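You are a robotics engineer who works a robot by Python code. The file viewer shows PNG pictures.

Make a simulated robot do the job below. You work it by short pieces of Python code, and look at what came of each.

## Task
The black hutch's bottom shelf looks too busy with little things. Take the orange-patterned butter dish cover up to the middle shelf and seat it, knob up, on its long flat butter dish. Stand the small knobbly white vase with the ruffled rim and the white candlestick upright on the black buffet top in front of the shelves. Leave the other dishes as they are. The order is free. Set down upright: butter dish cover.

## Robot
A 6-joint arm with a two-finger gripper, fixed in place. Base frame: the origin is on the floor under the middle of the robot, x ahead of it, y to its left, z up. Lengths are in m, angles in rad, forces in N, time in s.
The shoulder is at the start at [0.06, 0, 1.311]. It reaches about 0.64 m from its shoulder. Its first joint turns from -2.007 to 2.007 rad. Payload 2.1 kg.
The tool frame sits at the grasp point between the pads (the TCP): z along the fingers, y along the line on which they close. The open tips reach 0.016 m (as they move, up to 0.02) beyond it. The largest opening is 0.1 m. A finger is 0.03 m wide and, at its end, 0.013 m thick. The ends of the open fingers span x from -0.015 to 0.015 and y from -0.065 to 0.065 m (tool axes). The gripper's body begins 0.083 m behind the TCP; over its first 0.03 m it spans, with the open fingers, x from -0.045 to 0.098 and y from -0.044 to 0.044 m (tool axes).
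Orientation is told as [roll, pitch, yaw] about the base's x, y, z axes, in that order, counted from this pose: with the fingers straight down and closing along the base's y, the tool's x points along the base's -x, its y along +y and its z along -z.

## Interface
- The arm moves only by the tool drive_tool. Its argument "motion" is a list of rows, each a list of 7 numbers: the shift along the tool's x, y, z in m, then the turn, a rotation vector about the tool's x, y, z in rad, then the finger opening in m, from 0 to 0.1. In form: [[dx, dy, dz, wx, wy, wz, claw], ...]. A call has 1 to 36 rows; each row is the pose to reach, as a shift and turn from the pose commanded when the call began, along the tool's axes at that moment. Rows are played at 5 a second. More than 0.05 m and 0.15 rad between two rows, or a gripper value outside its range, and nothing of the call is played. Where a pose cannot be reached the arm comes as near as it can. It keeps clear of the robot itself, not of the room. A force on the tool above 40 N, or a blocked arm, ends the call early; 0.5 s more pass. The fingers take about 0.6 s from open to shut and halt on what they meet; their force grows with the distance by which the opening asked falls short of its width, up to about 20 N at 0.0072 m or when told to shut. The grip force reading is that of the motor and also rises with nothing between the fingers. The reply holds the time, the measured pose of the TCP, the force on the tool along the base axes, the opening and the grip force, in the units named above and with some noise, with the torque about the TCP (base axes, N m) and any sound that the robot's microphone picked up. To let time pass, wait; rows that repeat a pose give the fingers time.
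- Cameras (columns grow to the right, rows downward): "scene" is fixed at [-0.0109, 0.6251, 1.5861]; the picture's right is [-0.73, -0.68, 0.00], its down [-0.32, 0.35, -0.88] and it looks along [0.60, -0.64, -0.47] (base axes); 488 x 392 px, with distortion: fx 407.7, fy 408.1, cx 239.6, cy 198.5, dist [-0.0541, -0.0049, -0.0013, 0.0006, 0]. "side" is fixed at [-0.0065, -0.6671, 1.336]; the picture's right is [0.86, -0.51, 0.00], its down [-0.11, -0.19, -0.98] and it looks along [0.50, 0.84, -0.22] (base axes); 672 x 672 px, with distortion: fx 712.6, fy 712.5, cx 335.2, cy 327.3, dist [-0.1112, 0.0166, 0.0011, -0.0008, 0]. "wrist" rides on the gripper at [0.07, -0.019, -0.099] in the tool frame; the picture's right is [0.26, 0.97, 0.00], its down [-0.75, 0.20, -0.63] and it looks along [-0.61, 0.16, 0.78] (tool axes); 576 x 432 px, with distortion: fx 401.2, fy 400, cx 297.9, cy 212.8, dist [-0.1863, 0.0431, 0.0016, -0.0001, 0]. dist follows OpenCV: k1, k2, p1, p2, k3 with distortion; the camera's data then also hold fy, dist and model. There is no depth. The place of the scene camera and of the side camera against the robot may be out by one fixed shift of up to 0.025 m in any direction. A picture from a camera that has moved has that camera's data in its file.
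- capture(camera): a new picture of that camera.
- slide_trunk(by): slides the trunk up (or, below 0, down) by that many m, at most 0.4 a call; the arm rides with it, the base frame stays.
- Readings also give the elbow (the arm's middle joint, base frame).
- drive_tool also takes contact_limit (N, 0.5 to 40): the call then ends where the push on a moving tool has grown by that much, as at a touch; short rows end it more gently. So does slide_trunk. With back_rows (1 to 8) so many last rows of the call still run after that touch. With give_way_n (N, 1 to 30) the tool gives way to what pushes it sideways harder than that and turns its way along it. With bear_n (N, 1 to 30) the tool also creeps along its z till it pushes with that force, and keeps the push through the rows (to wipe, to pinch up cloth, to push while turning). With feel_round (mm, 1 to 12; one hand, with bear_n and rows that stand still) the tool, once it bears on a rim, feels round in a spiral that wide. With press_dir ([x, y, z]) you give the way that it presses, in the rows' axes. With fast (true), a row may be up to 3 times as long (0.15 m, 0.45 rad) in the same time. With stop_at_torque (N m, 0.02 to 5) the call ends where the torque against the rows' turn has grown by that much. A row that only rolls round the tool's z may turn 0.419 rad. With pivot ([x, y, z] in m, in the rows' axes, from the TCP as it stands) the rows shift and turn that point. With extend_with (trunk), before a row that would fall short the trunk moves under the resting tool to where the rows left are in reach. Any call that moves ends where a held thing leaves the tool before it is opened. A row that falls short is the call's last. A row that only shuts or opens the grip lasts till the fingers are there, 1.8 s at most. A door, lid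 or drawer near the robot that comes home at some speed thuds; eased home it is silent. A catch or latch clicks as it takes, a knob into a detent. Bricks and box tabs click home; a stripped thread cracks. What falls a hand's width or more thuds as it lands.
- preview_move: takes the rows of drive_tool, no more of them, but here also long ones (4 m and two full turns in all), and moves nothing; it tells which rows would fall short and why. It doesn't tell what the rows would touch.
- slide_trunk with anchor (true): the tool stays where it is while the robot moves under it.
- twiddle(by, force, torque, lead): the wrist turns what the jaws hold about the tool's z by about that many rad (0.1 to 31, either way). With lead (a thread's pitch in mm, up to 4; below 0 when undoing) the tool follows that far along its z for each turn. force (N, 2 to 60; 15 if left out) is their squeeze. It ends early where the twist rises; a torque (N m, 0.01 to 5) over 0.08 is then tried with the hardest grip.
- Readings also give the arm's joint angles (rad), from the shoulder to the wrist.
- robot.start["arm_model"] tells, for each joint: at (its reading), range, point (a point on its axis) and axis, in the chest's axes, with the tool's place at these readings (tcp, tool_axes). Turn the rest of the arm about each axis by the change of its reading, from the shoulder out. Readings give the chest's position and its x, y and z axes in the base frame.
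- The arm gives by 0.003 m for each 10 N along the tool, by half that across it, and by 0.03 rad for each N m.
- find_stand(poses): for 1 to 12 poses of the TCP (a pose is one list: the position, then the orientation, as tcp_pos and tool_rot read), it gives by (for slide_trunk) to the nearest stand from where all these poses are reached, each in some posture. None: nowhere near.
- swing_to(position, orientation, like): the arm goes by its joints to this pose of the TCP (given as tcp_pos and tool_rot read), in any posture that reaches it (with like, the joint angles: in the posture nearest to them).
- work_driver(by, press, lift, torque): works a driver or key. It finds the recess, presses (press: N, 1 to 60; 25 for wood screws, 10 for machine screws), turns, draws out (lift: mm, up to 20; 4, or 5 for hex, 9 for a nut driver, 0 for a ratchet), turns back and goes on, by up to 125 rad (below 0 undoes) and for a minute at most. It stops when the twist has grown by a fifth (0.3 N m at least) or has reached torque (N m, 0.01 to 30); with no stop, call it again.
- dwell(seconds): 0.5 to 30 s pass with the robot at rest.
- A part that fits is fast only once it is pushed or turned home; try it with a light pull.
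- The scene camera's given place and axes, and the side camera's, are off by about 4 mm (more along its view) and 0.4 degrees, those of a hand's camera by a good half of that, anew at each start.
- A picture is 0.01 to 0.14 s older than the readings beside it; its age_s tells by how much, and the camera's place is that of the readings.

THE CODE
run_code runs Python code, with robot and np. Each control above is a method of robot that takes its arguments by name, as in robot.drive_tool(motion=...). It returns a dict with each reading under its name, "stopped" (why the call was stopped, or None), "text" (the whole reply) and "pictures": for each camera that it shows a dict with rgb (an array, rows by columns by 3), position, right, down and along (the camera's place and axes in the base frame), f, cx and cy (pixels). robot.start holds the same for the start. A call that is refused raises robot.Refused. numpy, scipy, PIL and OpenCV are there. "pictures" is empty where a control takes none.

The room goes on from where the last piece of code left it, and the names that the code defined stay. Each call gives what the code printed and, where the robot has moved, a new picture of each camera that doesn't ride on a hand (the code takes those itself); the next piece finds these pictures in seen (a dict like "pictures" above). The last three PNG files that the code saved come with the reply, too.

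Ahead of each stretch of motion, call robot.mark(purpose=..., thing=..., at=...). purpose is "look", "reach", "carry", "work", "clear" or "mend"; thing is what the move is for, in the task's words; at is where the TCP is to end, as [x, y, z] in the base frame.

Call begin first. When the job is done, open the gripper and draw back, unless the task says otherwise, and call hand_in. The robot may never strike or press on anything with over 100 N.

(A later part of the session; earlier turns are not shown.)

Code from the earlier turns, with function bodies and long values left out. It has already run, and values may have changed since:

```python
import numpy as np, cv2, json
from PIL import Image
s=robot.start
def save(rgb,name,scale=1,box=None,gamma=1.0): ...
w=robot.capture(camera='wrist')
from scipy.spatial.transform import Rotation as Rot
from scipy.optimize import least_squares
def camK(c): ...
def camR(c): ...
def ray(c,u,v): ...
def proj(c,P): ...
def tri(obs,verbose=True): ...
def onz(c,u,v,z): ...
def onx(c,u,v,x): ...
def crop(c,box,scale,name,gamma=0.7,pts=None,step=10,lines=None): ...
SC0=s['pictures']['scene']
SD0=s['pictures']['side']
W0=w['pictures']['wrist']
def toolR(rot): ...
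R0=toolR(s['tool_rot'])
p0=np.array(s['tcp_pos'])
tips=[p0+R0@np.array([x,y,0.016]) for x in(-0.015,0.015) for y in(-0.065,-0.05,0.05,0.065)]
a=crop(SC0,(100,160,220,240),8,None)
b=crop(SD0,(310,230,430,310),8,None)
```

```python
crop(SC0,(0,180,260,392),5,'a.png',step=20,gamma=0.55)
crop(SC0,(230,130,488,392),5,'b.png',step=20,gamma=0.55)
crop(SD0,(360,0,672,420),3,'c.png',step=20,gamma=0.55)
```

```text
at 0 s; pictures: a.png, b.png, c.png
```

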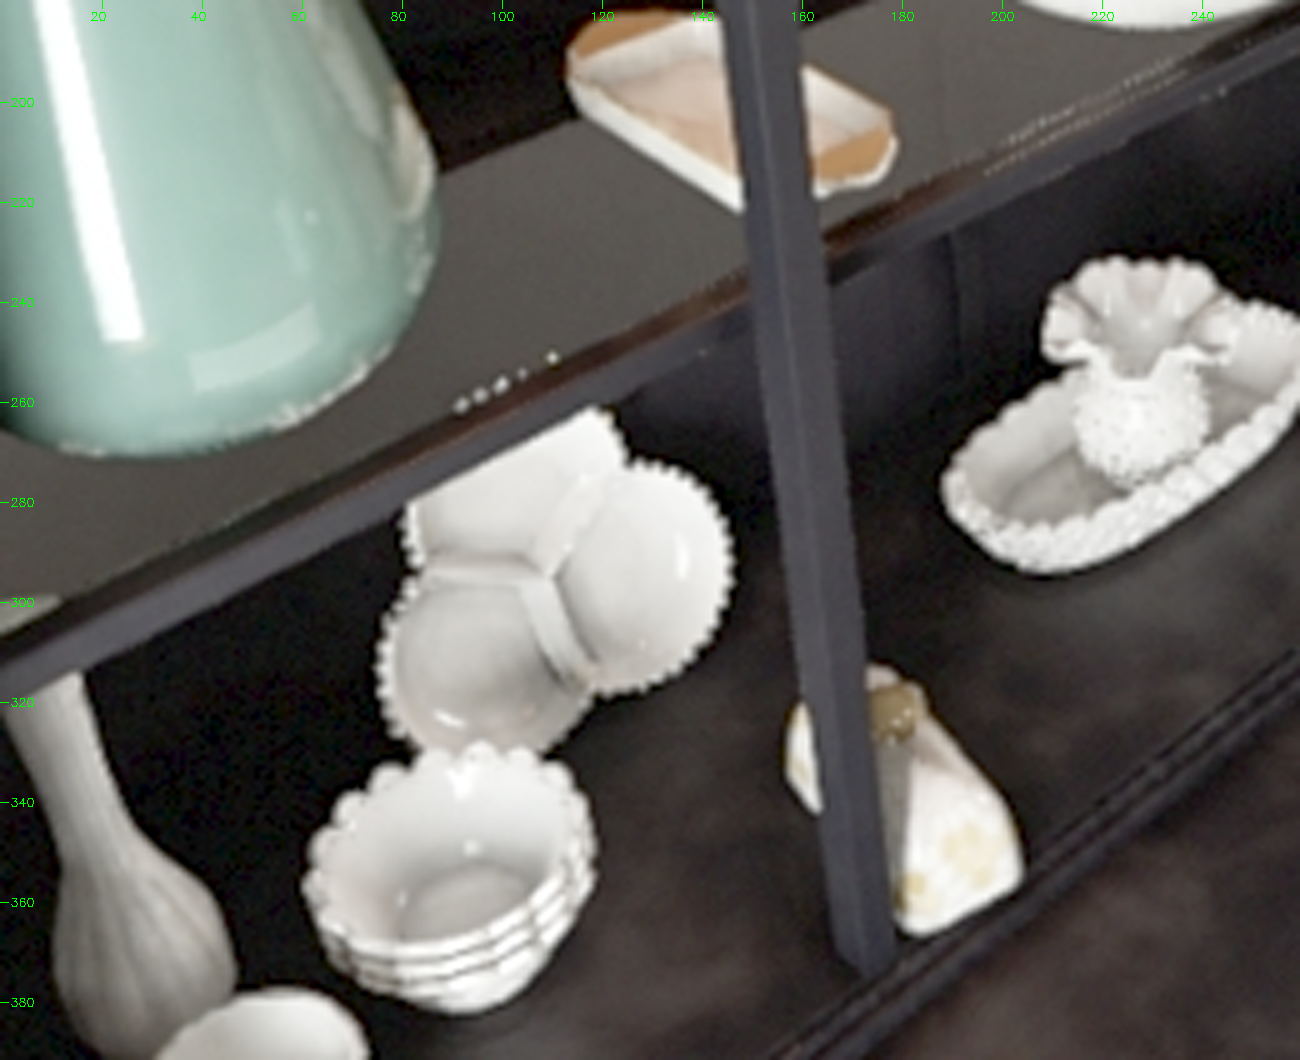

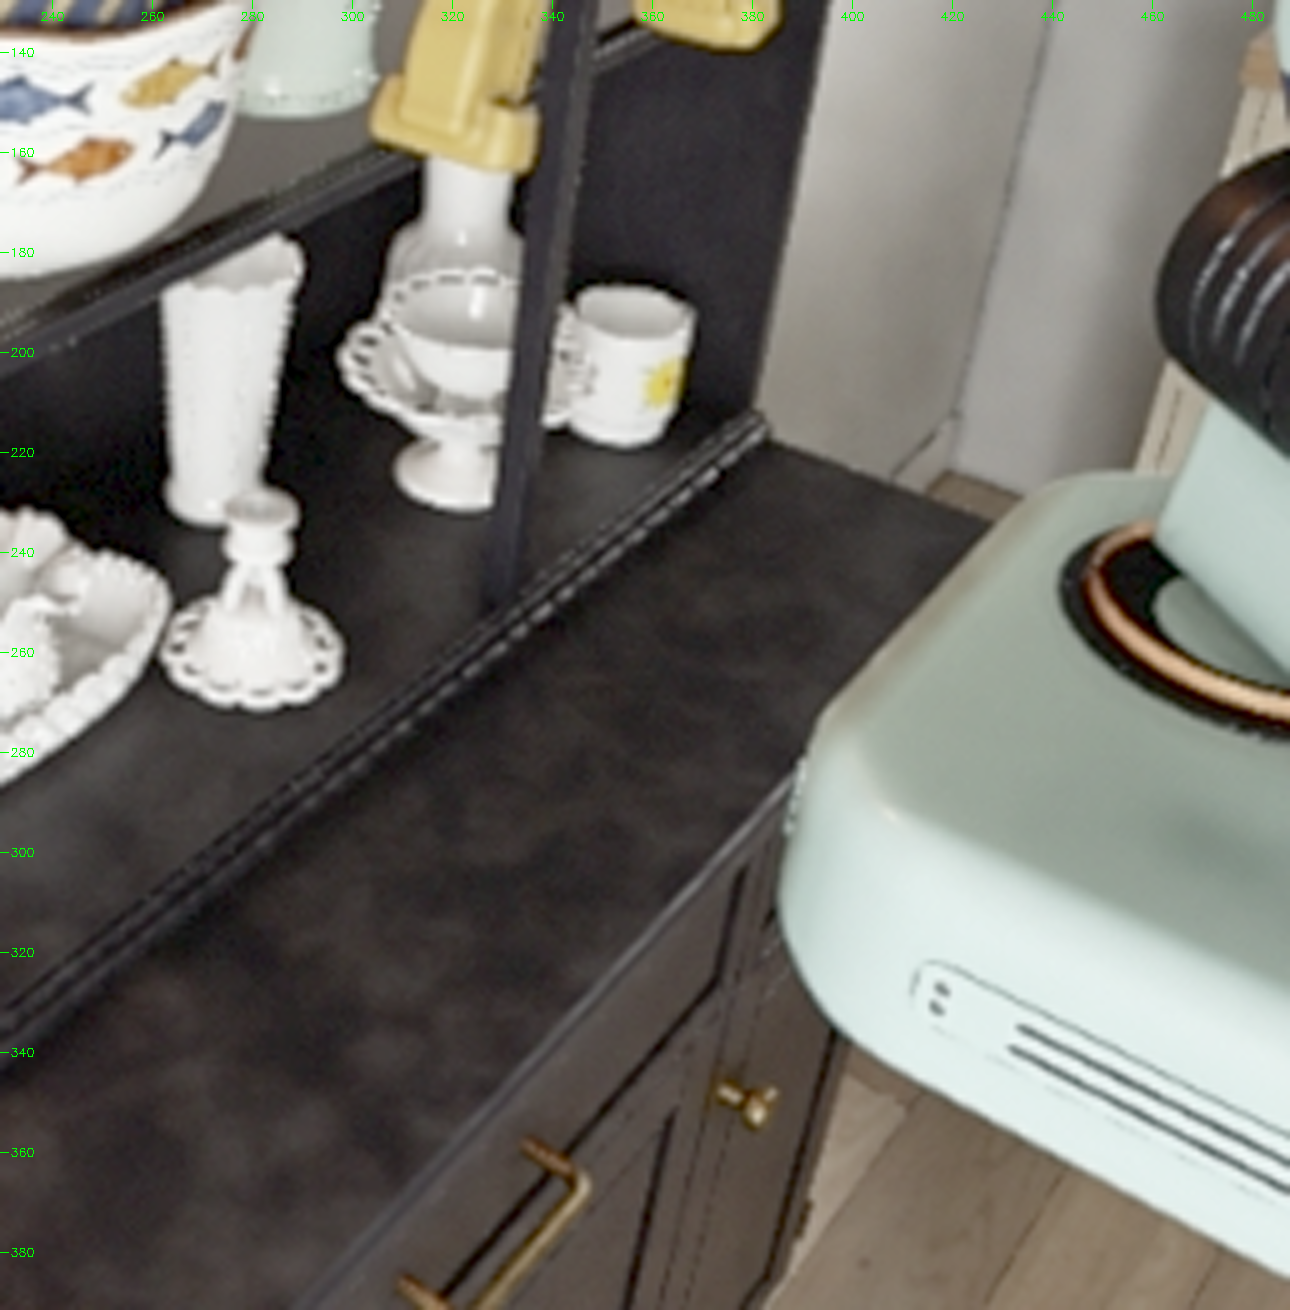

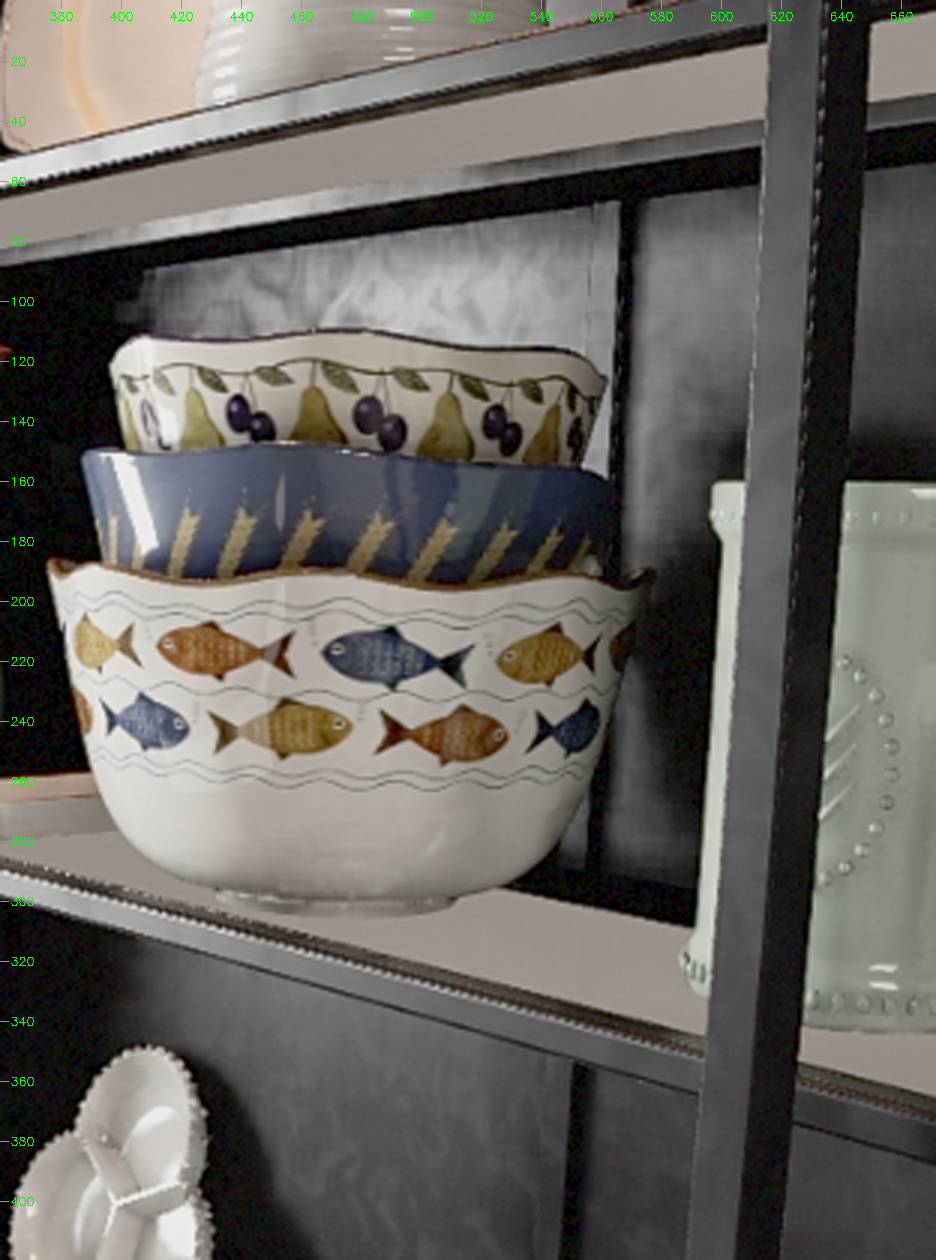

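```python
IM={'sc':('scene',SC0),'sd':('side',SD0),'w0':('wrist',W0)}
FE={
'knob':[('sc',178.0,322.0),('sd',327.3,431.5),('w0',281.7,174.3)],
'candletop':[('sc',281.8,231),('sd',524,507),('w0',49.3,150.7)],
'corner':[('sd',115,439.5),('w0',514.3,87)],
'ydish':[('sc',109,294.3),('sd',398.3,401),('w0',288,258)],
'flower':[('sd',244,399.5),('w0',423.3,190)],
'hand1':[('sd',125,517),('w0',448,42)],
'hand2':[('sd',140,542),('w0',397,25.5)],
'dishtip':[('sc',173.5,215.3),('sd',329,265),('w0',263.5,292)],
'dishC1':[('sc',177.3,202.3),('w0',234.5,301.3)],
'dishC2':[('sc',113.5,193.5),('w0',266,360)],
}
KN=[ # known 3D points: (img,P,u,v,sigma)
]
tipc=lambda y:p0+R0@np.array([0,y,0.016])
for key,c,sh in (('sc',SC0,{0.0575:(-2.5,-10.5),-0.0575:(1.5,-9.5)}),('sd',SD0,{-0.0575:(-5,-7),0.0575:(-5,-6)})):
    for y,d in sh.items():
        uv=proj(c,tipc(y))[0]+d; KN.append((key,tipc(y),uv[0],uv[1],1.2))
def adjcam(kind,c,x,extra=None):
    c=dict(c);R=camR(c)
    if kind=='scene': dp=x[0:3]+x[3:6];R2=Rot.from_rotvec(x[6:9]).as_matrix()@R
    elif kind=='side': dp=x[0:3]+x[9:12];R2=Rot.from_rotvec(x[12:15]).as_matrix()@R
    else:
        dp=R.T@x[15:18];r=x[18:21]+(extra if extra is not None else 0);R2=Rot.from_rotvec(r).as_matrix()@R
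    c['position']=np.array(c['position'])+dp;c['right'],c['down'],c['along']=R2
    return c
def BA(sig=0.6,verbose=True):
    global CX,C,PT
    names=list(FE);wk=[k for k in IM if IM[k][0]=='wrist']
    P0=[tri([(IM[k][1],u,v) for k,u,v in FE[n]],False) for n in names]
    sg=np.array([.015]*3+[.003]*3+[.004]*3+[.003]*3+[.004]*3+[.002]*3+[.003]*3+[.0007]*(3*len(wk)))
    n0=len(sg)
    def cams(x): return {k:adjcam(kind,c,x,x[21+3*wk.index(k):24+3*wk.index(k)] if kind=='wrist' else None) for k,(kind,c) in IM.items()}
    def f(x):
        cs=cams(x);r=[x[:n0]/sg]
        for i,n in enumerate(names):
            for k,u,v in FE[n]: r.append((proj(cs[k],x[n0+3*i:n0+3*i+3])[0]-[u,v])/sig)
        for k,P,u,v,sg_ in KN: r.append((proj(cs[k],P)[0]-[u,v])/sg_)
        return np.concatenate(r)
    r=least_squares(f,np.r_[np.zeros(n0),np.ravel(P0)],x_scale=0.003,loss='soft_l1',f_scale=2)
    CX=r.x[:21];C=cams(r.x);PT={n:r.x[n0+3*i:n0+3*i+3] for i,n in enumerate(names)}
    cov=np.linalg.inv(r.jac.T@r.jac);sd=np.sqrt(np.diag(cov))
    if verbose:
        print(CX.reshape(-1,3))
        for i,n in enumerate(names): print(n,PT[n],'sd',sd[n0+3*i:n0+3*i+3],[(k,tuple(np.round(proj(C[k],PT[n])[0]-[u,v],1).tolist())) for k,u,v in FE[n]])
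        for k,P,u,v,_ in KN: print(k,np.round(proj(C[k],P)[0]-[u,v],1))
BA()
def line3(obs):
    # obs: list of (cam,[(u,v)...]); line roughly along y: x=a+b*y, z=c
    def f(p):
        r=[]
        for c,pts in obs:
            for u,v in pts:
                o,d=ray(c,u,v);e=np.array([p[1],1,0]);q=np.array([p[0],0,p[2]])
                n=np.cross(d,e);r.append((o-q)@n/np.linalg.norm(n))
        return r
    r=least_squares(f,[.4,0,1.]);print(r.x,np.round(r.fun*1000,1));return r.x
print('buffet front top edge');line3([(C['sd'],[(116,441),(180,524),(240,596)]),(C['w0'],[(512,86.5),(400,44),(300,18.5)]),(C['sc'],[(387,287),(340,337),(292,390)])])
print('bottom shelf front');line3([(C['sd'],[(211,413),(300,482),(440,587)]),(C['w0'],[(460,174),(330,138),(200,108),(20,72)]),(C['sc'],[(230,328),(300,273),(379,211)])])
print('mid shelf bottom front');line3([(C['sd'],[(236,263),(300,280),(440,319),(590,363)]),(C['w0'],[(350,281),(420,294),(200,255),(20,216)]),(C['sc'],[(20,313),(100,270),(200,215)])])
print('mid shelf top front');line3([(C['sd'],[(236,258),(300,273.5),(440,310),(590,352)]),(C['w0'],[(350,289),(420,301),(200,263)]),(C['sc'],[(20,302),(100,261.5),(200,214-4)])])
```

```text
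[[ 0.0025 -0.009  -0.0132]
 [-0.0002 -0.0001 -0.0014]
 [ 0.0022 -0.0004 -0.0029]
 [ 0.0003 -0.0002  0.0009]
 [-0.0049 -0.0005  0.0008]
 [ 0.0007  0.0008  0.0007]
 [-0.0024  0.0005  0.002 ]]
knob [0.5287 0.238  0.9208] sd [0.0024 0.0024 0.0027] [('sc', (-0.0, 0.1)), ('sd', (-0.8, 0.4)), ('w0', (-0.5, 1.0))]
candletop [ 0.5554 -0.1591  0.954 ] sd [0.0025 0.0026 0.0025] [('sc', (0.3, 0.2)), ('sd', (-0.1, 0.1)), ('w0', (-0.1, 0.5))]
corner [0.2835 0.6142 0.8282] sd [0.0024 0.0045 0.0041] [('sd', (-0.4, 0.1)), ('w0', (-0.2, 0.3))]
ydish [0.7112 0.2964 0.9256] sd [0.0034 0.0027 0.0032] [('sc', (-0.3, 0.0)), ('sd', (0.6, -0.8)), ('w0', (0.1, -2.8))]
flower [0.5038 0.5049 0.9022] sd [0.003  0.0039 0.0036] [('sd', (-0.5, 0.2)), ('w0', (-0.3, 0.5))]
hand1 [0.2651 0.5009 0.7227] sd [0.0023 0.0038 0.0043] [('sd', (-0.1, 0.0)), ('w0', (-0.0, 0.1))]
hand2 [0.2632 0.3905 0.7279] sd [0.0025 0.0034 0.004 ] [('sd', (1.3, -0.2)), ('w0', (0.6, -1.3))]
dishtip [0.526  0.2243 1.1864] sd [0.0019 0.002  0.0016] [('sc', (0.1, -0.9)), ('sd', (0.3, 0.1)), ('w0', (0.4, -0.3))]
dishC1 [0.5534 0.1923 1.1879] sd [0.0028 0.0021 0.0023] [('sc', (0.2, 0.4)), ('w0', (-0.0, 0.3))]
dishC2 [0.6764 0.2587 1.1902] sd [0.0036 0.0022 0.0024] [('sc', (-0.1, -0.1)), ('w0', (0.0, -0.1))]
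sc [0.8 0.7]
sc [-1.8  0.1]
sd [-0.3 -0.4]
sd [ 0.4 -0.3]
buffet front top edge
[ 0.2824 -0.0025  0.8318] [ 0.7 -1.7 -0.1  1.7 -4.   1.6 -0.6  2.   0.3]
bottom shelf front
[ 0.4697 -0.0016  0.8602] [-2.  -1.9 -0.4  2.3 -2.3 -2.3 -3.8  5.4  4.5  0.5]
mid shelf bottom front
[ 0.5173 -0.0009  1.1545] [-0.4  0.5  0.  -1.8 -2.2 -0.7 -0.2 -2.3 -1.7  1.   7.6]
mid shelf top front
[ 0.5261 -0.0022  1.1621] [-0.9  0.7  0.3 -2.  -3.1 -2.3 -1.9  1.6  2.4  5.2]
at 0 s; pictures: none, as the robot has not moved
```

```python
def vline(obs):
    def f(p):
        r=[]
        for c,pts in obs:
            for u,v in pts:
                o,d=ray(c,u,v);n=np.cross(d,[0,0,1.]);r.append((o-np.r_[p,0])@n/np.linalg.norm(n))
        return r
    r=least_squares(f,[.45,0.]);print(r.x,np.round(r.fun*1000,1));return r.x
print('left post front/-y edge');vline([(C['sd'],[(279,240),(281,440)]),(C['w0'],[(317.5,140),(326,280),(331,340)]),(C['sc'],[(159.5,182),(177.5,368)])])
print('left post front/+y edge');vline([(C['sd'],[(273,240),(276,440)]),(C['w0'],[(326,140),(342,280),(347,340)]),(C['sc'],[(151,182),(173,370)])])
print('left post back/-y edge');vline([(C['sd'],[(290,240),(292,430)]),(C['w0'],[(313,145),(321.5,280),(325.5,340)])])
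print('right post front/-y');vline([(C['sd'],[(632,40),(607,400)]),(C['sc'],[(348,140),(334,240)])])
print('right post front/+y');vline([(C['sd'],[(615,40),(591,400)]),(C['sc'],[(343,140),(331,240)])])
print('top shelf bottom front');line3([(C['sd'],[(236,92),(380,60),(600,17)]),(C['sc'],[(20,85),(120,67),(200,53),(310,36)])])
print('cover base corners at z=.855')
for z in (0.85,0.855,0.86):
    print(z,onz(C['sd'],297,483,z),onz(C['sd'],367,472,z),onz(C['sc'],184,366.5,z),onz(C['sc'],204,356,z),onz(C['w0'],284,123.5,z),onz(C['w0'],309.5,135,z))
print('cover top', tri([(C['sd'],327,440),(C['w0'],280.5,170)]))
print('dish rim',[onz(C['w0'],u,v,1.188) for u,v in [(233.5,300.5),(288,310),(267,361.5),(219,353.5),(263,290),(242,366.5)]])
print('dish dot',[onz(C['w0'],252.3,324.2,z) for z in (1.165,1.17,1.175)])
print('dish bottom side',[onz(C['sd'],360,279.5,z) for z in (1.16,1.165,1.17)])
print('chest',[onz(C['sc'],u,v,1.16) for u,v in [(395,275),(435,228),(405,292)]], onx(C['sd'],120,365,0.15))
print('bowl',tri([(C['sd'],476,192),(C['sc'],229,124)]), [onx(C['sc'],173,120,x) for x in (.58,.6,.62)])
```

```text
left post front/-y edge
[0.4738 0.2876] [ 1.5 -0.5 -2.   0.9 -0.   3.1 -2.3]
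left post front/+y edge
[0.4712 0.3035] [ 1.8  0.8 -1.4 -1.5 -0.2  2.1 -0. ]
left post back/-y edge
[0.494  0.2883] [ 0.3 -0.3  0.6  0.  -0.6]
right post front/-y
[ 0.4752 -0.3165] [-0.2  0.2  1.4 -1.4]
right post front/+y
[ 0.4778 -0.2984] [-0.1  0.1 -0.6  0.6]
top shelf bottom front
[ 0.5298 -0.0191  1.4626] [ 0.4  0.3 -0.6  0.3  0.1  0.6 -1. ]
cover base corners at z=.855
0.85 [0.4712 0.2306 0.85  ] [0.5874 0.2096 0.85  ] [0.4779 0.2709 0.85  ] [0.4674 0.2227 0.85  ] [0.4651 0.2252 0.85  ] [0.4757 0.2757 0.85  ]
0.855 [0.4662 0.221  0.855 ] [0.5811 0.2002 0.855 ] [0.4745 0.2732 0.855 ] [0.4641 0.2254 0.855 ] [0.4627 0.2247 0.855 ] [0.4732 0.2749 0.855 ]
0.86 [0.4612 0.2115 0.86  ] [0.5749 0.1909 0.86  ] [0.4711 0.2756 0.86  ] [0.4608 0.2281 0.86  ] [0.4602 0.2243 0.86  ] [0.4707 0.274  0.86  ]
[0.5275 0.2356 0.9079] [array([-0.4,  0.2]), array([-0.2,  0.3])]
cover top [0.5275 0.2356 0.9079]
dish rim [array([0.5514, 0.1907, 1.188 ]), array([0.5517, 0.2611, 1.188 ]), array([0.6843, 0.2617, 1.188 ]), array([0.6826, 0.1888, 1.188 ]), array([0.5213, 0.2223, 1.188 ]), array([0.7102, 0.2278, 1.188 ])]
dish dot [array([0.6274, 0.2269, 1.165 ]), array([0.6203, 0.226 , 1.17  ]), array([0.6132, 0.2251, 1.175 ])]
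dish bottom side [array([0.583 , 0.2287, 1.16  ]), array([0.5651, 0.201 , 1.165 ]), array([0.5471, 0.1734, 1.17  ])]
chest [array([0.1568, 0.0792, 1.16  ]), array([ 0.1606, -0.1047,  1.16  ]), array([0.128 , 0.1072, 1.16  ])] [ 0.15   -0.0316  1.1479]
[ 0.6017 -0.0023  1.294 ] [array([-1.3,  3.7]), array([-0.1, -2.2])]
bowl [ 0.6017 -0.0023  1.294 ] [array([0.58  , 0.1667, 1.3421]), array([0.6   , 0.1514, 1.3343]), array([0.62  , 0.1362, 1.3265])]
at 0 s; pictures: none, as the robot has not moved
```

```python
AM=s['arm_model'];AT=np.array(AM['at']);RG=np.array(AM['range']);PJ=np.array(AM['point']);AX=np.array(AM['axis'])
def fk(q,h,full=False):
    R=np.eye(3);t=np.zeros(3);fr=[]
    for i in range(7):
        if i!=2:
            Ri=Rot.from_rotvec(AX[i]/np.linalg.norm(AX[i])*(q[i]-AT[i])).as_matrix()
            t=t+R@(PJ[i]-Ri@PJ[i]);R=R@Ri
        fr.append((R.copy(),t.copy()))
    off=np.array([0.001,0,h])
    p=R@np.array(AM['tcp'])+t+off;Rt=R@np.array(AM['tool_axes']).T
    if full: return p,Rt,[fr[i][0]@PJ[i]+fr[i][1]+off for i in range(7)]
    return p,Rt
def RT(th,psi,roll=0):
    # th: degrees below horizontal, psi: yaw degrees; camera under the hand
    return Rot.from_euler('xyz',[0,-np.radians(90-th),np.radians(psi)]).as_matrix()@np.diag([-1.,1,-1])@Rot.from_rotvec([0,0,np.radians(roll)]).as_matrix()
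def rpy(R): return Rot.from_matrix(R@np.diag([-1.,1,-1])).as_euler('xyz')
idx=[0,1,3,4,5,6]
def ik(p,R,h,q0):
    def f(x):
        q=np.zeros(7);q[idx]=x;pp,RR=fk(q,h)
        return np.r_[pp-p,0.2*Rot.from_matrix(RR@R.T).as_rotvec()]
    x0=np.clip(np.array(q0)[idx],RG[idx,0]+1e-4,RG[idx,1]-1e-4)
    r=least_squares(f,x0,bounds=(RG[idx,0],RG[idx,1]))
    q=np.zeros(7);q[idx]=r.x;return q,np.linalg.norm(r.fun)
def show(name,p,th,psi,h,q0=None):
    p=np.array(p);R=RT(th,psi)
    if q0 is None: q0=[-np.arctan2(p[1],p[0]-.06),0.8,0,1.2,0,0.3,0]
    q,e=ik(p,R,h,q0);_,_,J=fk(q,h,True)
    print(name,'th',th,'psi',psi,'h',h,'q',np.round(q,2),'err %.4f'%e,'elbow',np.round(J[3],3),'wrist',np.round(J[5],3))
for h in (0.82,0.91,1.0,1.1):
    show('cover',(0.528,0.237,0.925),27,12,h)
    show('vase',(0.622,-0.005,0.93),25,0,h)
    show('candle',(0.555,-0.159,0.935),30,-18,h)
    show('putV',(0.385,-0.1,0.90),25,-17,h)
    show('putV',(0.385,-0.15,0.90),25,-35,h)
    show('putV',(0.385,0.2,0.90),25,31,h)
    show('putC',(0.385,-0.3,0.915),30,-43,h)
    print()
for h in (1.25,1.31,1.35):
    show('dish',(0.617,0.225,1.245),27,22,h)
    show('dishpre',(0.43,0.17,1.28),27,22,h)
```

```text
cover th 27 psi 12 h 0.82 q [-0.62  0.53  0.    1.03 -0.66  0.62  0.75] err 0.0000 elbow [0.172 0.079 0.993] wrist [0.336 0.196 1.025]
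vase th 25 psi 0 h 0.82 q [ 0.01  0.72  0.    0.71  0.02  0.58 -0.02] err 0.0000 elbow [ 0.227 -0.002  0.965] wrist [ 0.423 -0.005  1.023]
candle th 30 psi -18 h 0.82 q [ 0.31  0.49  0.    0.99 -0.01  0.61  0.01] err 0.0000 elbow [ 0.185 -0.04   0.998] wrist [ 0.374 -0.1    1.045]
putV th 25 psi -17 h 0.82 q [ 0.3  -0.31  0.    2.25  0.04  0.1  -0.04] err 0.0194 elbow [0.024 0.011 1.037] wrist [ 0.214 -0.048  0.994]
putV th 25 psi -35 h 0.82 q [ 0.22 -0.29  0.    2.23 -1.31  0.37  1.47] err 0.0000 elbow [0.027 0.007 1.038] wrist [ 0.222 -0.036  0.993]
putV th 25 psi 31 h 0.82 q [-0.57 -0.21  0.    2.16 -0.41  0.06  0.42] err 0.0000 elbow [ 0.047 -0.009  1.04 ] wrist [0.214 0.097 0.993]
putC th 30 psi -43 h 0.82 q [ 0.74  0.08  0.    1.69 -0.02  0.32  0.02] err 0.0000 elbow [ 0.096 -0.032  1.035] wrist [ 0.246 -0.17   1.025]

cover th 27 psi 12 h 0.91 q [-0.62  0.56  0.    1.42 -1.34  0.37  1.51] err 0.0000 elbow [0.176 0.082 1.079] wrist [0.336 0.196 1.025]
vase th 25 psi 0 h 0.91 q [ 0.01  0.68  0.    1.22  0.11  0.1  -0.12] err 0.0000 elbow [ 0.222 -0.002  1.06 ] wrist [ 0.423 -0.005  1.023]
candle th 30 psi -18 h 0.91 q [ 0.31  0.49  0.    1.44 -0.03  0.16  0.03] err 0.0000 elbow [ 0.184 -0.04   1.089] wrist [ 0.374 -0.1    1.045]
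putV th 25 psi -17 h 0.91 q [ 0.3  -0.18  0.    2.57 -0.01 -0.34  0.01] err 0.0111 elbow [0.051 0.003 1.13 ] wrist [ 0.204 -0.045  1.005]
putV th 25 psi -35 h 0.91 q [ 0.22 -0.07  0.    2.53  0.74 -0.54 -0.49] err 0.0000 elbow [ 0.074 -0.003  1.13 ] wrist [ 0.222 -0.036  0.993]
putV th 25 psi 31 h 0.91 q [-0.57 -0.    0.    2.45  0.06 -0.44 -0.04] err 0.0000 elbow [0.086 0.015 1.129] wrist [0.214 0.097 0.993]
putC th 30 psi -43 h 0.91 q [ 0.74  0.19  0.    2.01  0.06 -0.1  -0.06] err 0.0000 elbow [ 0.113 -0.048  1.119] wrist [ 0.246 -0.17   1.025]

cover th 27 psi 12 h 1.0 q [-0.62  0.75  0.    1.57 -2.13  0.43  2.37] err 0.0000 elbow [0.2   0.099 1.14 ] wrist [0.336 0.196 1.025]
vase th 25 psi 0 h 1.0 q [ 0.01  0.85  0.    1.38 -0.05 -0.22  0.05] err 0.0000 elbow [ 0.245 -0.003  1.122] wrist [ 0.423 -0.005  1.023]
candle th 30 psi -18 h 1.0 q [ 0.31  0.65  0.    1.63  0.02 -0.19 -0.02] err 0.0000 elbow [ 0.21  -0.048  1.155] wrist [ 0.374 -0.1    1.045]
putV th 25 psi -17 h 1.0 q [ 0.3   0.31  0.    2.57 -0.01 -0.78  0.  ] err 0.0337 elbow [ 0.152 -0.029  1.199] wrist [ 0.23  -0.053  1.012]
putV th 25 psi -35 h 1.0 q [ 0.18  0.38  0.    2.57 -2.62  0.93  3.  ] err 0.0119 elbow [ 0.168 -0.02   1.192] wrist [ 0.236 -0.032  1.   ]
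putV th 25 psi 31 h 1.0 q [-0.57  0.43  0.    2.54  0.03 -0.96 -0.01] err 0.0000 elbow [0.16  0.063 1.186] wrist [0.214 0.097 0.993]
putC th 30 psi -43 h 1.0 q [ 0.74  0.45  0.    2.16  0.01 -0.51 -0.01] err 0.0000 elbow [ 0.151 -0.083  1.183] wrist [ 0.246 -0.17   1.025]

cover th 27 psi 12 h 1.1 q [-0.62  1.07  0.    1.52  0.67 -0.61 -0.38] err 0.0000 elbow [0.228 0.119 1.18 ] wrist [0.336 0.196 1.025]
vase th 25 psi 0 h 1.1 q [ 0.01  1.15  0.    1.31 -0.03 -0.46  0.02] err 0.0000 elbow [ 0.273 -0.003  1.161] wrist [ 0.423 -0.005  1.023]
candle th 30 psi -18 h 1.1 q [ 0.31  0.96  0.    1.62  0.01 -0.49 -0.01] err 0.0000 elbow [ 0.248 -0.06   1.2  ] wrist [ 0.374 -0.1    1.045]
putV th 25 psi -17 h 1.1 q [ 0.3   1.04  0.    2.57 -0.   -1.6  -0.  ] err 0.0016 elbow [ 0.255 -0.061  1.186] wrist [ 0.195 -0.042  0.992]
putV th 25 psi -35 h 1.1 q [ 0.22  1.    0.    2.47  0.36 -1.43  0.12] err 0.0000 elbow [ 0.256 -0.043  1.194] wrist [ 0.222 -0.036  0.993]
putV th 25 psi 31 h 1.1 q [-0.57  0.98  0.    2.39  0.02 -1.37  0.01] err 0.0000 elbow [0.228 0.106 1.196] wrist [0.214 0.097 0.993]
putC th 30 psi -43 h 1.1 q [ 0.74  0.87  0.    2.1   0.01 -0.87 -0.  ] err 0.0000 elbow [ 0.198 -0.126  1.218] wrist [ 0.246 -0.17   1.025]

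dish th 27 psi 22 h 1.25 q [-0.39  1.    0.    0.71 -0.    0.33  0.01] err 0.0000 elbow [0.246 0.075 1.343] wrist [0.435 0.152 1.345]
dishpre th 27 psi 22 h 1.25 q [-0.48 -0.01  0.    2.18  0.59 -0.15 -0.54] err 0.0000 elbow [0.085 0.012 1.469] wrist [0.248 0.097 1.38 ]
dish th 27 psi 22 h 1.31 q [-0.39  1.06  0.    0.88 -0.02  0.1   0.02] err 0.0000 elbow [0.251 0.077 1.391] wrist [0.435 0.152 1.345]
dishpre th 27 psi 22 h 1.31 q [-0.48  0.16  0.    2.33  0.19 -0.45 -0.13] err 0.0000 elbow [0.118 0.029 1.521] wrist [0.248 0.097 1.38 ]
dish th 27 psi 22 h 1.35 q [-0.39  1.15  0.    0.91  0.12 -0.01 -0.12] err 0.0000 elbow [0.257 0.079 1.412] wrist [0.435 0.152 1.345]
dishpre th 27 psi 22 h 1.35 q [-0.48  0.32  0.    2.38  0.14 -0.65 -0.07] err 0.0000 elbow [0.146 0.044 1.548] wrist [0.248 0.097 1.38 ]
at 0 s; pictures: none, as the robot has not moved
```

```python
from scipy.spatial.transform import Slerp
from scipy.interpolate import PchipInterpolator
def boxpts(lo,hi,d=0.01):
    g=[np.linspace(a,b,max(2,int(np.ceil((b-a)/d))+1)) for a,b in zip(lo,hi)]
    return np.stack(np.meshgrid(*g),-1).reshape(-1,3)
def cylpts(r,z0,z1):
    return np.array([[r*np.cos(a),r*np.sin(a),z] for a in np.linspace(0,2*np.pi,24,endpoint=False) for z in np.arange(z0,z1+1e-6,0.01)])
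HB={'body':boxpts((-.045,-.044,-.115),(.03,.044,-.083)),'cam':boxpts((.05,-.044,-.14),(.1,.005,-.083)),'neck':cylpts(0.045,-0.2,-0.115)}
def handpts(wd):
    d=dict(HB);f=[]
    for sg in (-1,1):
        a=boxpts((-.015,wd/2,0.005),(.015,wd/2+.014,.02),.005);b=boxpts((-.011,wd/2,-.03),(.011,wd/2+.02,.01),.007);c=boxpts((-.011,min(wd/2,.025),-.083),(.011,max(wd/2+.015,.044),-.03),.008)
        f+= [x*[1,sg,1] for x in (a,b,c)]
    d['fing']=np.vstack(f);return d
def sdbox(P,lo,hi):
    q=np.maximum(np.array(lo)-P,P-np.array(hi));return np.linalg.norm(np.maximum(q,0),axis=1)+np.minimum(q.max(1),0)
def sdcyl(P,c,r,z0,z1):
    q=np.c_[np.hypot(P[:,0]-c[0],P[:,1]-c[1])-r,np.maximum(z0-P[:,2],P[:,2]-z1)];return np.linalg.norm(np.maximum(q,0),axis=1)+np.minimum(q.max(1),0)
ENV={'buffet':('b',(.282,-.62,0),(.8,.62,.832)),'bshelf':('b',(.455,-.62,0),(.8,.62,.852)),'mshelf':('b',(.513,-.6,1.145),(.75,.6,1.167)),
'tshelf':('b',(.513,-.6,1.455),(.75,.6,1.48)),'postL':('b',(.470,.286,.85),(.496,.306,2)),'postR':('b',(.472,-.318,.85),(.498,-.297,2)),
'bowl':('c',(.612,0),.135,1.22,1.39),'bowlb':('c',(.612,0),.11,1.16,1.22),'pitcher':('c',(.61,.44),.1,1.16,1.42),'boat':('b',(.565,-.115,.85),(.68,.11,.897)),
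'vase':('c',(.622,-.008),.048,.85,.97),'candle':('c',(.556,-.16),.022,.85,.956),'candleb':('c',(.556,-.16),.052,.85,.885),'cover':('b',(.466,.205,.85),(.59,.272,.906)),'dish':('b',(.52,.189,1.165),(.71,.262,1.189))}
def sdenv(P,e): return sdbox(P,*e[1:]) if e[0]=='b' else sdcyl(P,*e[1:])
def clear(q,h,wd,held=None,skip=()):
    p,R,J=fk(q,h,True);parts={k:(v@R.T+p,0) for k,v in handpts(wd).items()}
    parts['wrist']=(J[5][None],0.062);parts['fore']=(np.linspace(J[3],J[5],8),0.052);parts['elbow']=(J[3][None],0.075)
    if held is not None: parts['held']=(held@R.T+p,0)
    env=dict(ENV);env['chest']=('b',(-.2,-.12,h-.26),(.17,.12,h-.145));env['shoulder']=('c',(.06,0),.07,h-.15,h+.05)
    out={}
    for k,(P,r) in parts.items():
        for n,e in env.items():
            if n in skip or (k,n) in skip or (n=='shoulder' and k in('fore','elbow')): continue
            out[(k,n)]=sdenv(P,e).min()-r
    return out
ST={'p':np.array(s['tcp_pos']),'R':toolR(s['tool_rot']),'q':np.array(s['joint angles']),'h':1.3108,'w':0.1}
def upd(r,cmd=None):
    ST['q']=np.array(r['joint angles']);ST['h']=r['chest position'][2];ST['pm']=np.array(r['tcp_pos']);ST['Rm']=toolR(r['tool_rot'])
    if cmd is None: ST['p'],ST['R']=ST['pm'].copy(),ST['Rm'].copy()
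    else: ST['p'],ST['R']=cmd[0].copy(),cmd[1].copy()
def rows_of(poses,p=None,R=None):
    p=ST['p'] if p is None else p;R=ST['R'] if R is None else R
    return [[*map(float,R.T@(pp-p)),*map(float,Rot.from_matrix(R.T@RR).as_rotvec()),float(wd)] for pp,RR,wd in poses]
def check(poses,h=None,q=None,held=None,skip=(),every=1):
    h=ST['h'] if h is None else h;q=ST['q'] if q is None else q;worst={}
    for i,(p,R,wd) in enumerate(poses):
        q,e=ik(p,R,h,q);c=clear(q,h,wd,held,skip);k=min(c,key=c.get)
        for kk,v in c.items(): worst[kk]=min(worst.get(kk,9),v)
        if i%every==0 or i==len(poses)-1: print(i,np.round(p,3),np.round(q[idx],2),'e%.4f'%e,k,'%.3f'%c[k])
    print('worst',[(k,round(float(v),3)) for k,v in sorted(worst.items(),key=lambda t:t[1])[:6]])
    return q
def ease(n): 
    t=np.arange(1,n+1)/n;return 0.5*t+0.5*(3*t*t-2*t**3)
def jpath(q0,q1,h,n,w0,w1):
    return [(*fk(q0+(q1-q0)*t,h),w0+(w1-w0)*t) for t in ease(n)]
def steps(poses,p=None,R=None):
    p=ST['p'] if p is None else p;R=ST['R'] if R is None else R;a=b=0
    for pp,RR,_ in poses:
        a=max(a,np.linalg.norm(pp-p));b=max(b,Rot.from_matrix(R.T@RR).magnitude());p,R=pp,RR
    return round(a,4),round(b,4)
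def radial(p): return np.degrees(np.arctan2(p[1],p[0]-.061))
pA=np.array([0.40,0.19,1.25]);RA=RT(58,radial(pA))
qA,e=ik(pA,RA,ST['h'],ST['q']);print(qA,e)
PA=jpath(ST['q'],qA,ST['h'],12,.1,.1);print(steps(PA));check(PA)
def wristcam(p,R):
    c=dict(C['w0']);Rc=camR(C['w0']);Rr=R@R0.T
    c['position']=p+Rr@(C['w0']['position']-p0);c['right'],c['down'],c['along']=Rc@Rr.T;return c
dishP=[(0.551,0.19,1.188),(0.551,0.261,1.188),(0.684,0.261,1.188),(0.684,0.19,1.188)]
covP=[(0.468,0.225,.85),(0.477,0.273,.85),(0.587,0.21,.85),(0.528,0.237,.921)]
print(proj(wristcam(pA,RA),dishP));print(proj(wristcam(pA-[0,0,.22],RA),covP))
```

```text
[-0.512   0.2539  0.      1.8581 -0.0018  0.4712  0.0025] 6.341011764973808e-14
(np.float64(0.0269), 0.0804)
0 [0.228 0.186 1.395] [-0.84  0.16  1.09 -0.    1.87  0.81] e0.0000 ('fing', 'shoulder') 0.128
1 [0.243 0.193 1.384] [-0.82  0.16  1.14 -0.    1.77  0.75] e0.0000 ('cam', 'shoulder') 0.135
2 [0.261 0.201 1.37 ] [-0.79  0.17  1.21 -0.    1.65  0.68] e0.0000 ('cam', 'shoulder') 0.130
3 [0.281 0.207 1.354] [-0.75  0.18  1.29 -0.    1.51  0.6 ] e0.0000 ('cam', 'shoulder') 0.128
4 [0.302 0.211 1.337] [-0.72  0.19  1.37 -0.    1.36  0.52] e0.0000 ('cam', 'shoulder') 0.131
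5 [0.322 0.213 1.32 ] [-0.68  0.2   1.45 -0.    1.21  0.43] e0.0000 ('cam', 'shoulder') 0.137
6 [0.341 0.212 1.304] [-0.65  0.21  1.54 -0.    1.06  0.34] e0.0000 ('fing', 'postL') 0.127
7 [0.359 0.209 1.289] [-0.61  0.22  1.62 -0.    0.91  0.26] e0.0000 ('fing', 'postL') 0.112
8 [0.373 0.205 1.276] [-0.58  0.23  1.69 -0.    0.77  0.18] e0.0000 ('fing', 'postL') 0.101
9 [0.385 0.2   1.265] [-0.55  0.24  1.76 -0.    0.65  0.11] e0.0000 ('fing', 'postL') 0.092
10 [0.394 0.194 1.256] [-0.53  0.25  1.82 -0.    0.55  0.05] e0.0000 ('fing', 'bowl') 0.087
11 [0.4  0.19 1.25] [-0.51  0.25  1.86 -0.    0.47  0.  ] e0.0000 ('fing', 'bowl') 0.079
worst [(('fing', 'bowl'), 0.079), (('fing', 'postL'), 0.085), (('fing', 'mshelf'), 0.096), (('fing', 'dish'), 0.096), (('fing', 'bowlb'), 0.107), (('body', 'bowl'), 0.111)]
[[151.6584 151.9916]
 [239.9229 190.4714]
 [166.1639 218.283 ]
 [ 97.5243 193.7033]]
[[301.3465 -11.9517]
 [340.0016  33.7165]
 [195.946   54.3542]
 [243.4138 111.6806]]
at 0 s; pictures: none, as the robot has not moved
```

```python
for pA,th,psi in [((.39,.15,1.24),62,None),((.39,.17,1.24),62,15),((.39,.19,1.24),62,12),((.39,.16,1.23),65,18)]:
    pA=np.array(pA);RA=RT(th,radial(pA) if psi is None else psi)
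    q,e=ik(pA,RA,ST['h'],ST['q']);print(pA,th,psi,np.round(q[idx],2),e)
    print(proj(wristcam(pA,RA),dishP).round().tolist());print(proj(wristcam(pA-[0,0,.24],RA),covP).round().tolist())
```

```text
[0.39 0.15 1.24] 62 None [-0.43  0.2   1.95 -0.    0.51  0.  ] 2.938028672177431e-14
[[209.0, 212.0], [288.0, 242.0], [214.0, 266.0], [151.0, 246.0]]
[[335.0, 76.0], [372.0, 112.0], [234.0, 132.0], [285.0, 193.0]]
[0.39 0.17 1.24] 62 15 [-0.56  0.25  1.87 -0.26  0.56  0.49] 4.953389551393046e-10
[[220.0, 213.0], [306.0, 240.0], [245.0, 271.0], [180.0, 253.0]]
[[336.0, 63.0], [383.0, 98.0], [251.0, 134.0], [298.0, 189.0]]
[0.39 0.19 1.24] 62 12 [-0.64  0.31  1.79 -0.34  0.62  0.67] 3.313825070801394e-10
[[205.0, 209.0], [296.0, 235.0], [242.0, 269.0], [175.0, 252.0]]
[[318.0, 51.0], [370.0, 86.0], [241.0, 130.0], [284.0, 182.0]]
[0.39 0.16 1.23] 65 18 [-0.5   0.28  1.87 -0.14  0.58  0.29] 8.270935300463944e-11
[[216.0, 240.0], [301.0, 266.0], [234.0, 295.0], [168.0, 277.0]]
[[336.0, 92.0], [380.0, 127.0], [244.0, 158.0], [294.0, 216.0]]
at 0 s; pictures: none, as the robot has not moved
```

```python
def go(poses,**kw):
    r=robot.drive_tool(motion=rows_of(poses),**kw)
    upd(r,None if r['stopped'] else poses[-1][:2])
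    print(r['text']);print('err',np.round(ST['pm']-poses[-1][0],4),np.round(Rot.from_matrix(ST['Rm']@poses[-1][1].T).as_rotvec(),4))
    return r
def trunk(by,**kw):
    r=robot.slide_trunk(by=by,**kw);upd(r,None if r['stopped'] else (ST['p']+[0,0,by],ST['R']));print(r['text']);return r
def snap(cam,n=1):
    ps=[robot.capture(camera=cam)['pictures'][cam] for _ in range(n)]
    c=dict(ps[-1]);c['rgb']=np.mean([p['rgb'] for p in ps],0).round().astype(np.uint8)
    for k in('position','right','down','along'): c[k]=np.mean([p[k] for p in ps],0)
    return c
pA=np.array([0.39,0.16,1.235]);RA=RT(62,radial(pA))
qA,e=ik(pA,RA,ST['h'],ST['q'])
PA=jpath(ST['q'],qA,ST['h'],10,.1,.1);print(steps(PA));check(PA,every=3)
robot.mark(purpose='reach',thing='butter dish cover',at=pA.tolist())
r=go(PA)
W1=snap('wrist',3)
crop(W1,(0,0,576,432),2,'a.png',step=50)
```

```text
(np.float64(0.0324), 0.0851)
0 [0.231 0.186 1.393] [-0.83  0.15  1.1  -0.    1.85  0.8 ] e0.0000 ('fing', 'shoulder') 0.131
3 [0.297 0.2   1.336] [-0.71  0.18  1.38 -0.    1.4   0.54] e0.0000 ('cam', 'shoulder') 0.125
6 [0.36  0.186 1.273] [-0.56  0.21  1.71 -0.    0.87  0.22] e0.0000 ('fing', 'bowl') 0.114
9 [0.39  0.16  1.235] [-0.45  0.23  1.93 -0.    0.49  0.  ] e0.0000 ('fing', 'bowl') 0.071
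worst [(('fing', 'bowl'), 0.071), (('fing', 'mshelf'), 0.094), (('fing', 'bowlb'), 0.097), (('body', 'bowl'), 0.1), (('fing', 'postL'), 0.105), (('fing', 'dish'), 0.114)]
time_s: 2.5
tcp_pos: [0.3897, 0.1607, 1.2346]
tool_rot: [-0.003, -0.487, 0.454]
wrist_force: [0.3, -0.1, 0.6]
ft_torque: [-0.02, 0.0, 0.0]
width: 0.1001
grasp_force: 0.1
joint angles: [-0.452, 0.23, 0.0, 1.929, 0.0, 0.497, -0.002]
elbow: [0.1324, 0.035, 1.5171]
joints allow a turn about the tool's z of: [2.967, -2.967]
trunk travel left (down, up): [-0.946, 0.044]
chest position: [0.0011, -0.0003, 1.3108]
chest axes: [[1.0, 0.0, -0.0001], [0.0, 1.0, -0.0001], [0.0001, 0.0001, 1.0]]
err [-0.0003  0.0007 -0.0004] [-0.0031  0.0004 -0.0001]
at 2 s; pictures: scene, side, a.png
```

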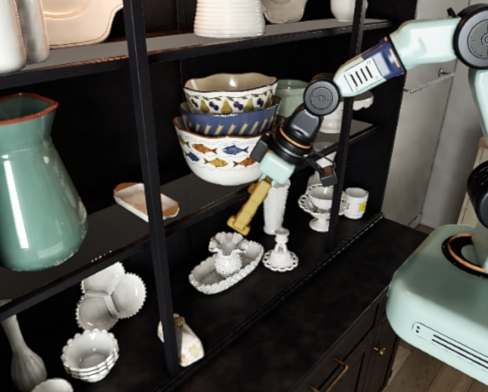

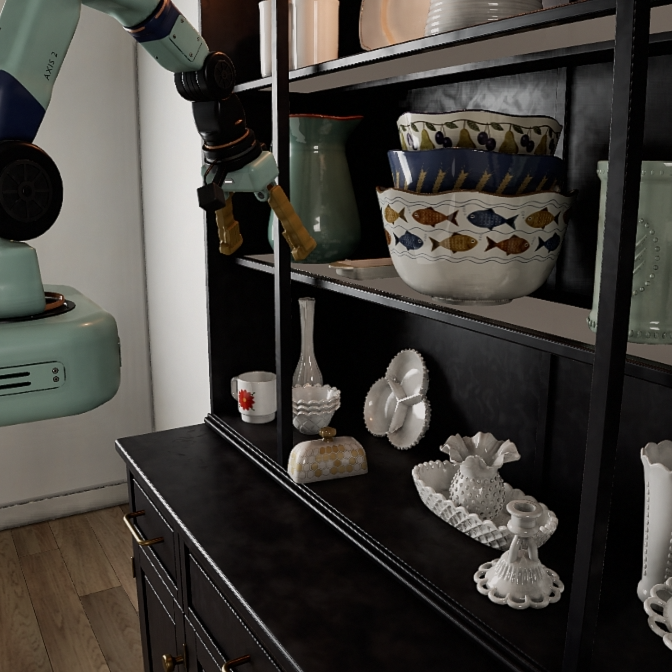

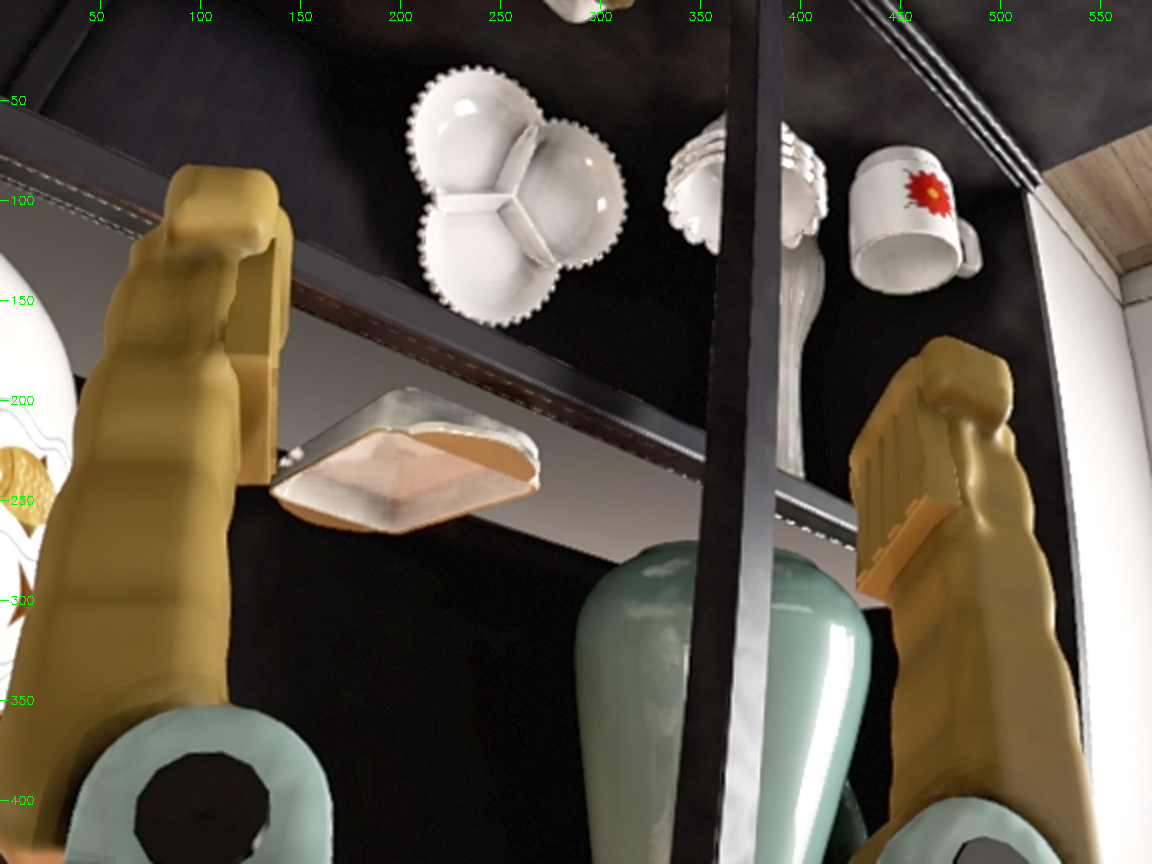

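```python
SC1=snap('scene',4);SD1=snap('side',4);W1=snap('wrist',6);POSE1=(ST['pm'].copy(),ST['Rm'].copy())
c=clear(ST['q'],ST['h']-.24,.1);print(sorted(c.items(),key=lambda t:t[1])[:3])
robot.mark(purpose='reach',thing='butter dish cover',at=[0.39,0.16,0.995])
r=trunk(-0.24)
W2=snap('wrist',6);SC2=snap('scene',4);SD2=snap('side',4);POSE2=(ST['pm'].copy(),ST['Rm'].copy())
crop(W2,(0,0,576,432),2,'a.png',step=50)
crop(W1,(125,180,285,280),8,'b.png')
```

```text
[(('fing', 'postL'), np.float64(0.1054554604816272)), (('fing', 'cover'), np.float64(0.11012169880663907)), (('body', 'mshelf'), np.float64(0.11633306327460516))]
time_s: 5.9
tcp_pos: [0.3893, 0.1602, 0.9965]
tool_rot: [-0.003, -0.487, 0.454]
wrist_force: [-0.5, -0.3, 0.2]
ft_torque: [-0.01, 0.03, 0.01]
width: 0.1001
grasp_force: 0.1
joint angles: [-0.45, 0.23, 0.0, 1.923, 0.0, 0.501, -0.002]
elbow: [0.1292, 0.0324, 1.2763]
trunk travel left (down, up): [-0.706, 0.284]
chest position: [-0.0008, 0.0003, 1.0711]
chest axes: [[1.0, 0.0, -0.0001], [0.0, 1.0, -0.0002], [0.0001, 0.0002, 1.0]]
at 6 s; pictures: scene, side, a.png, b.png
```

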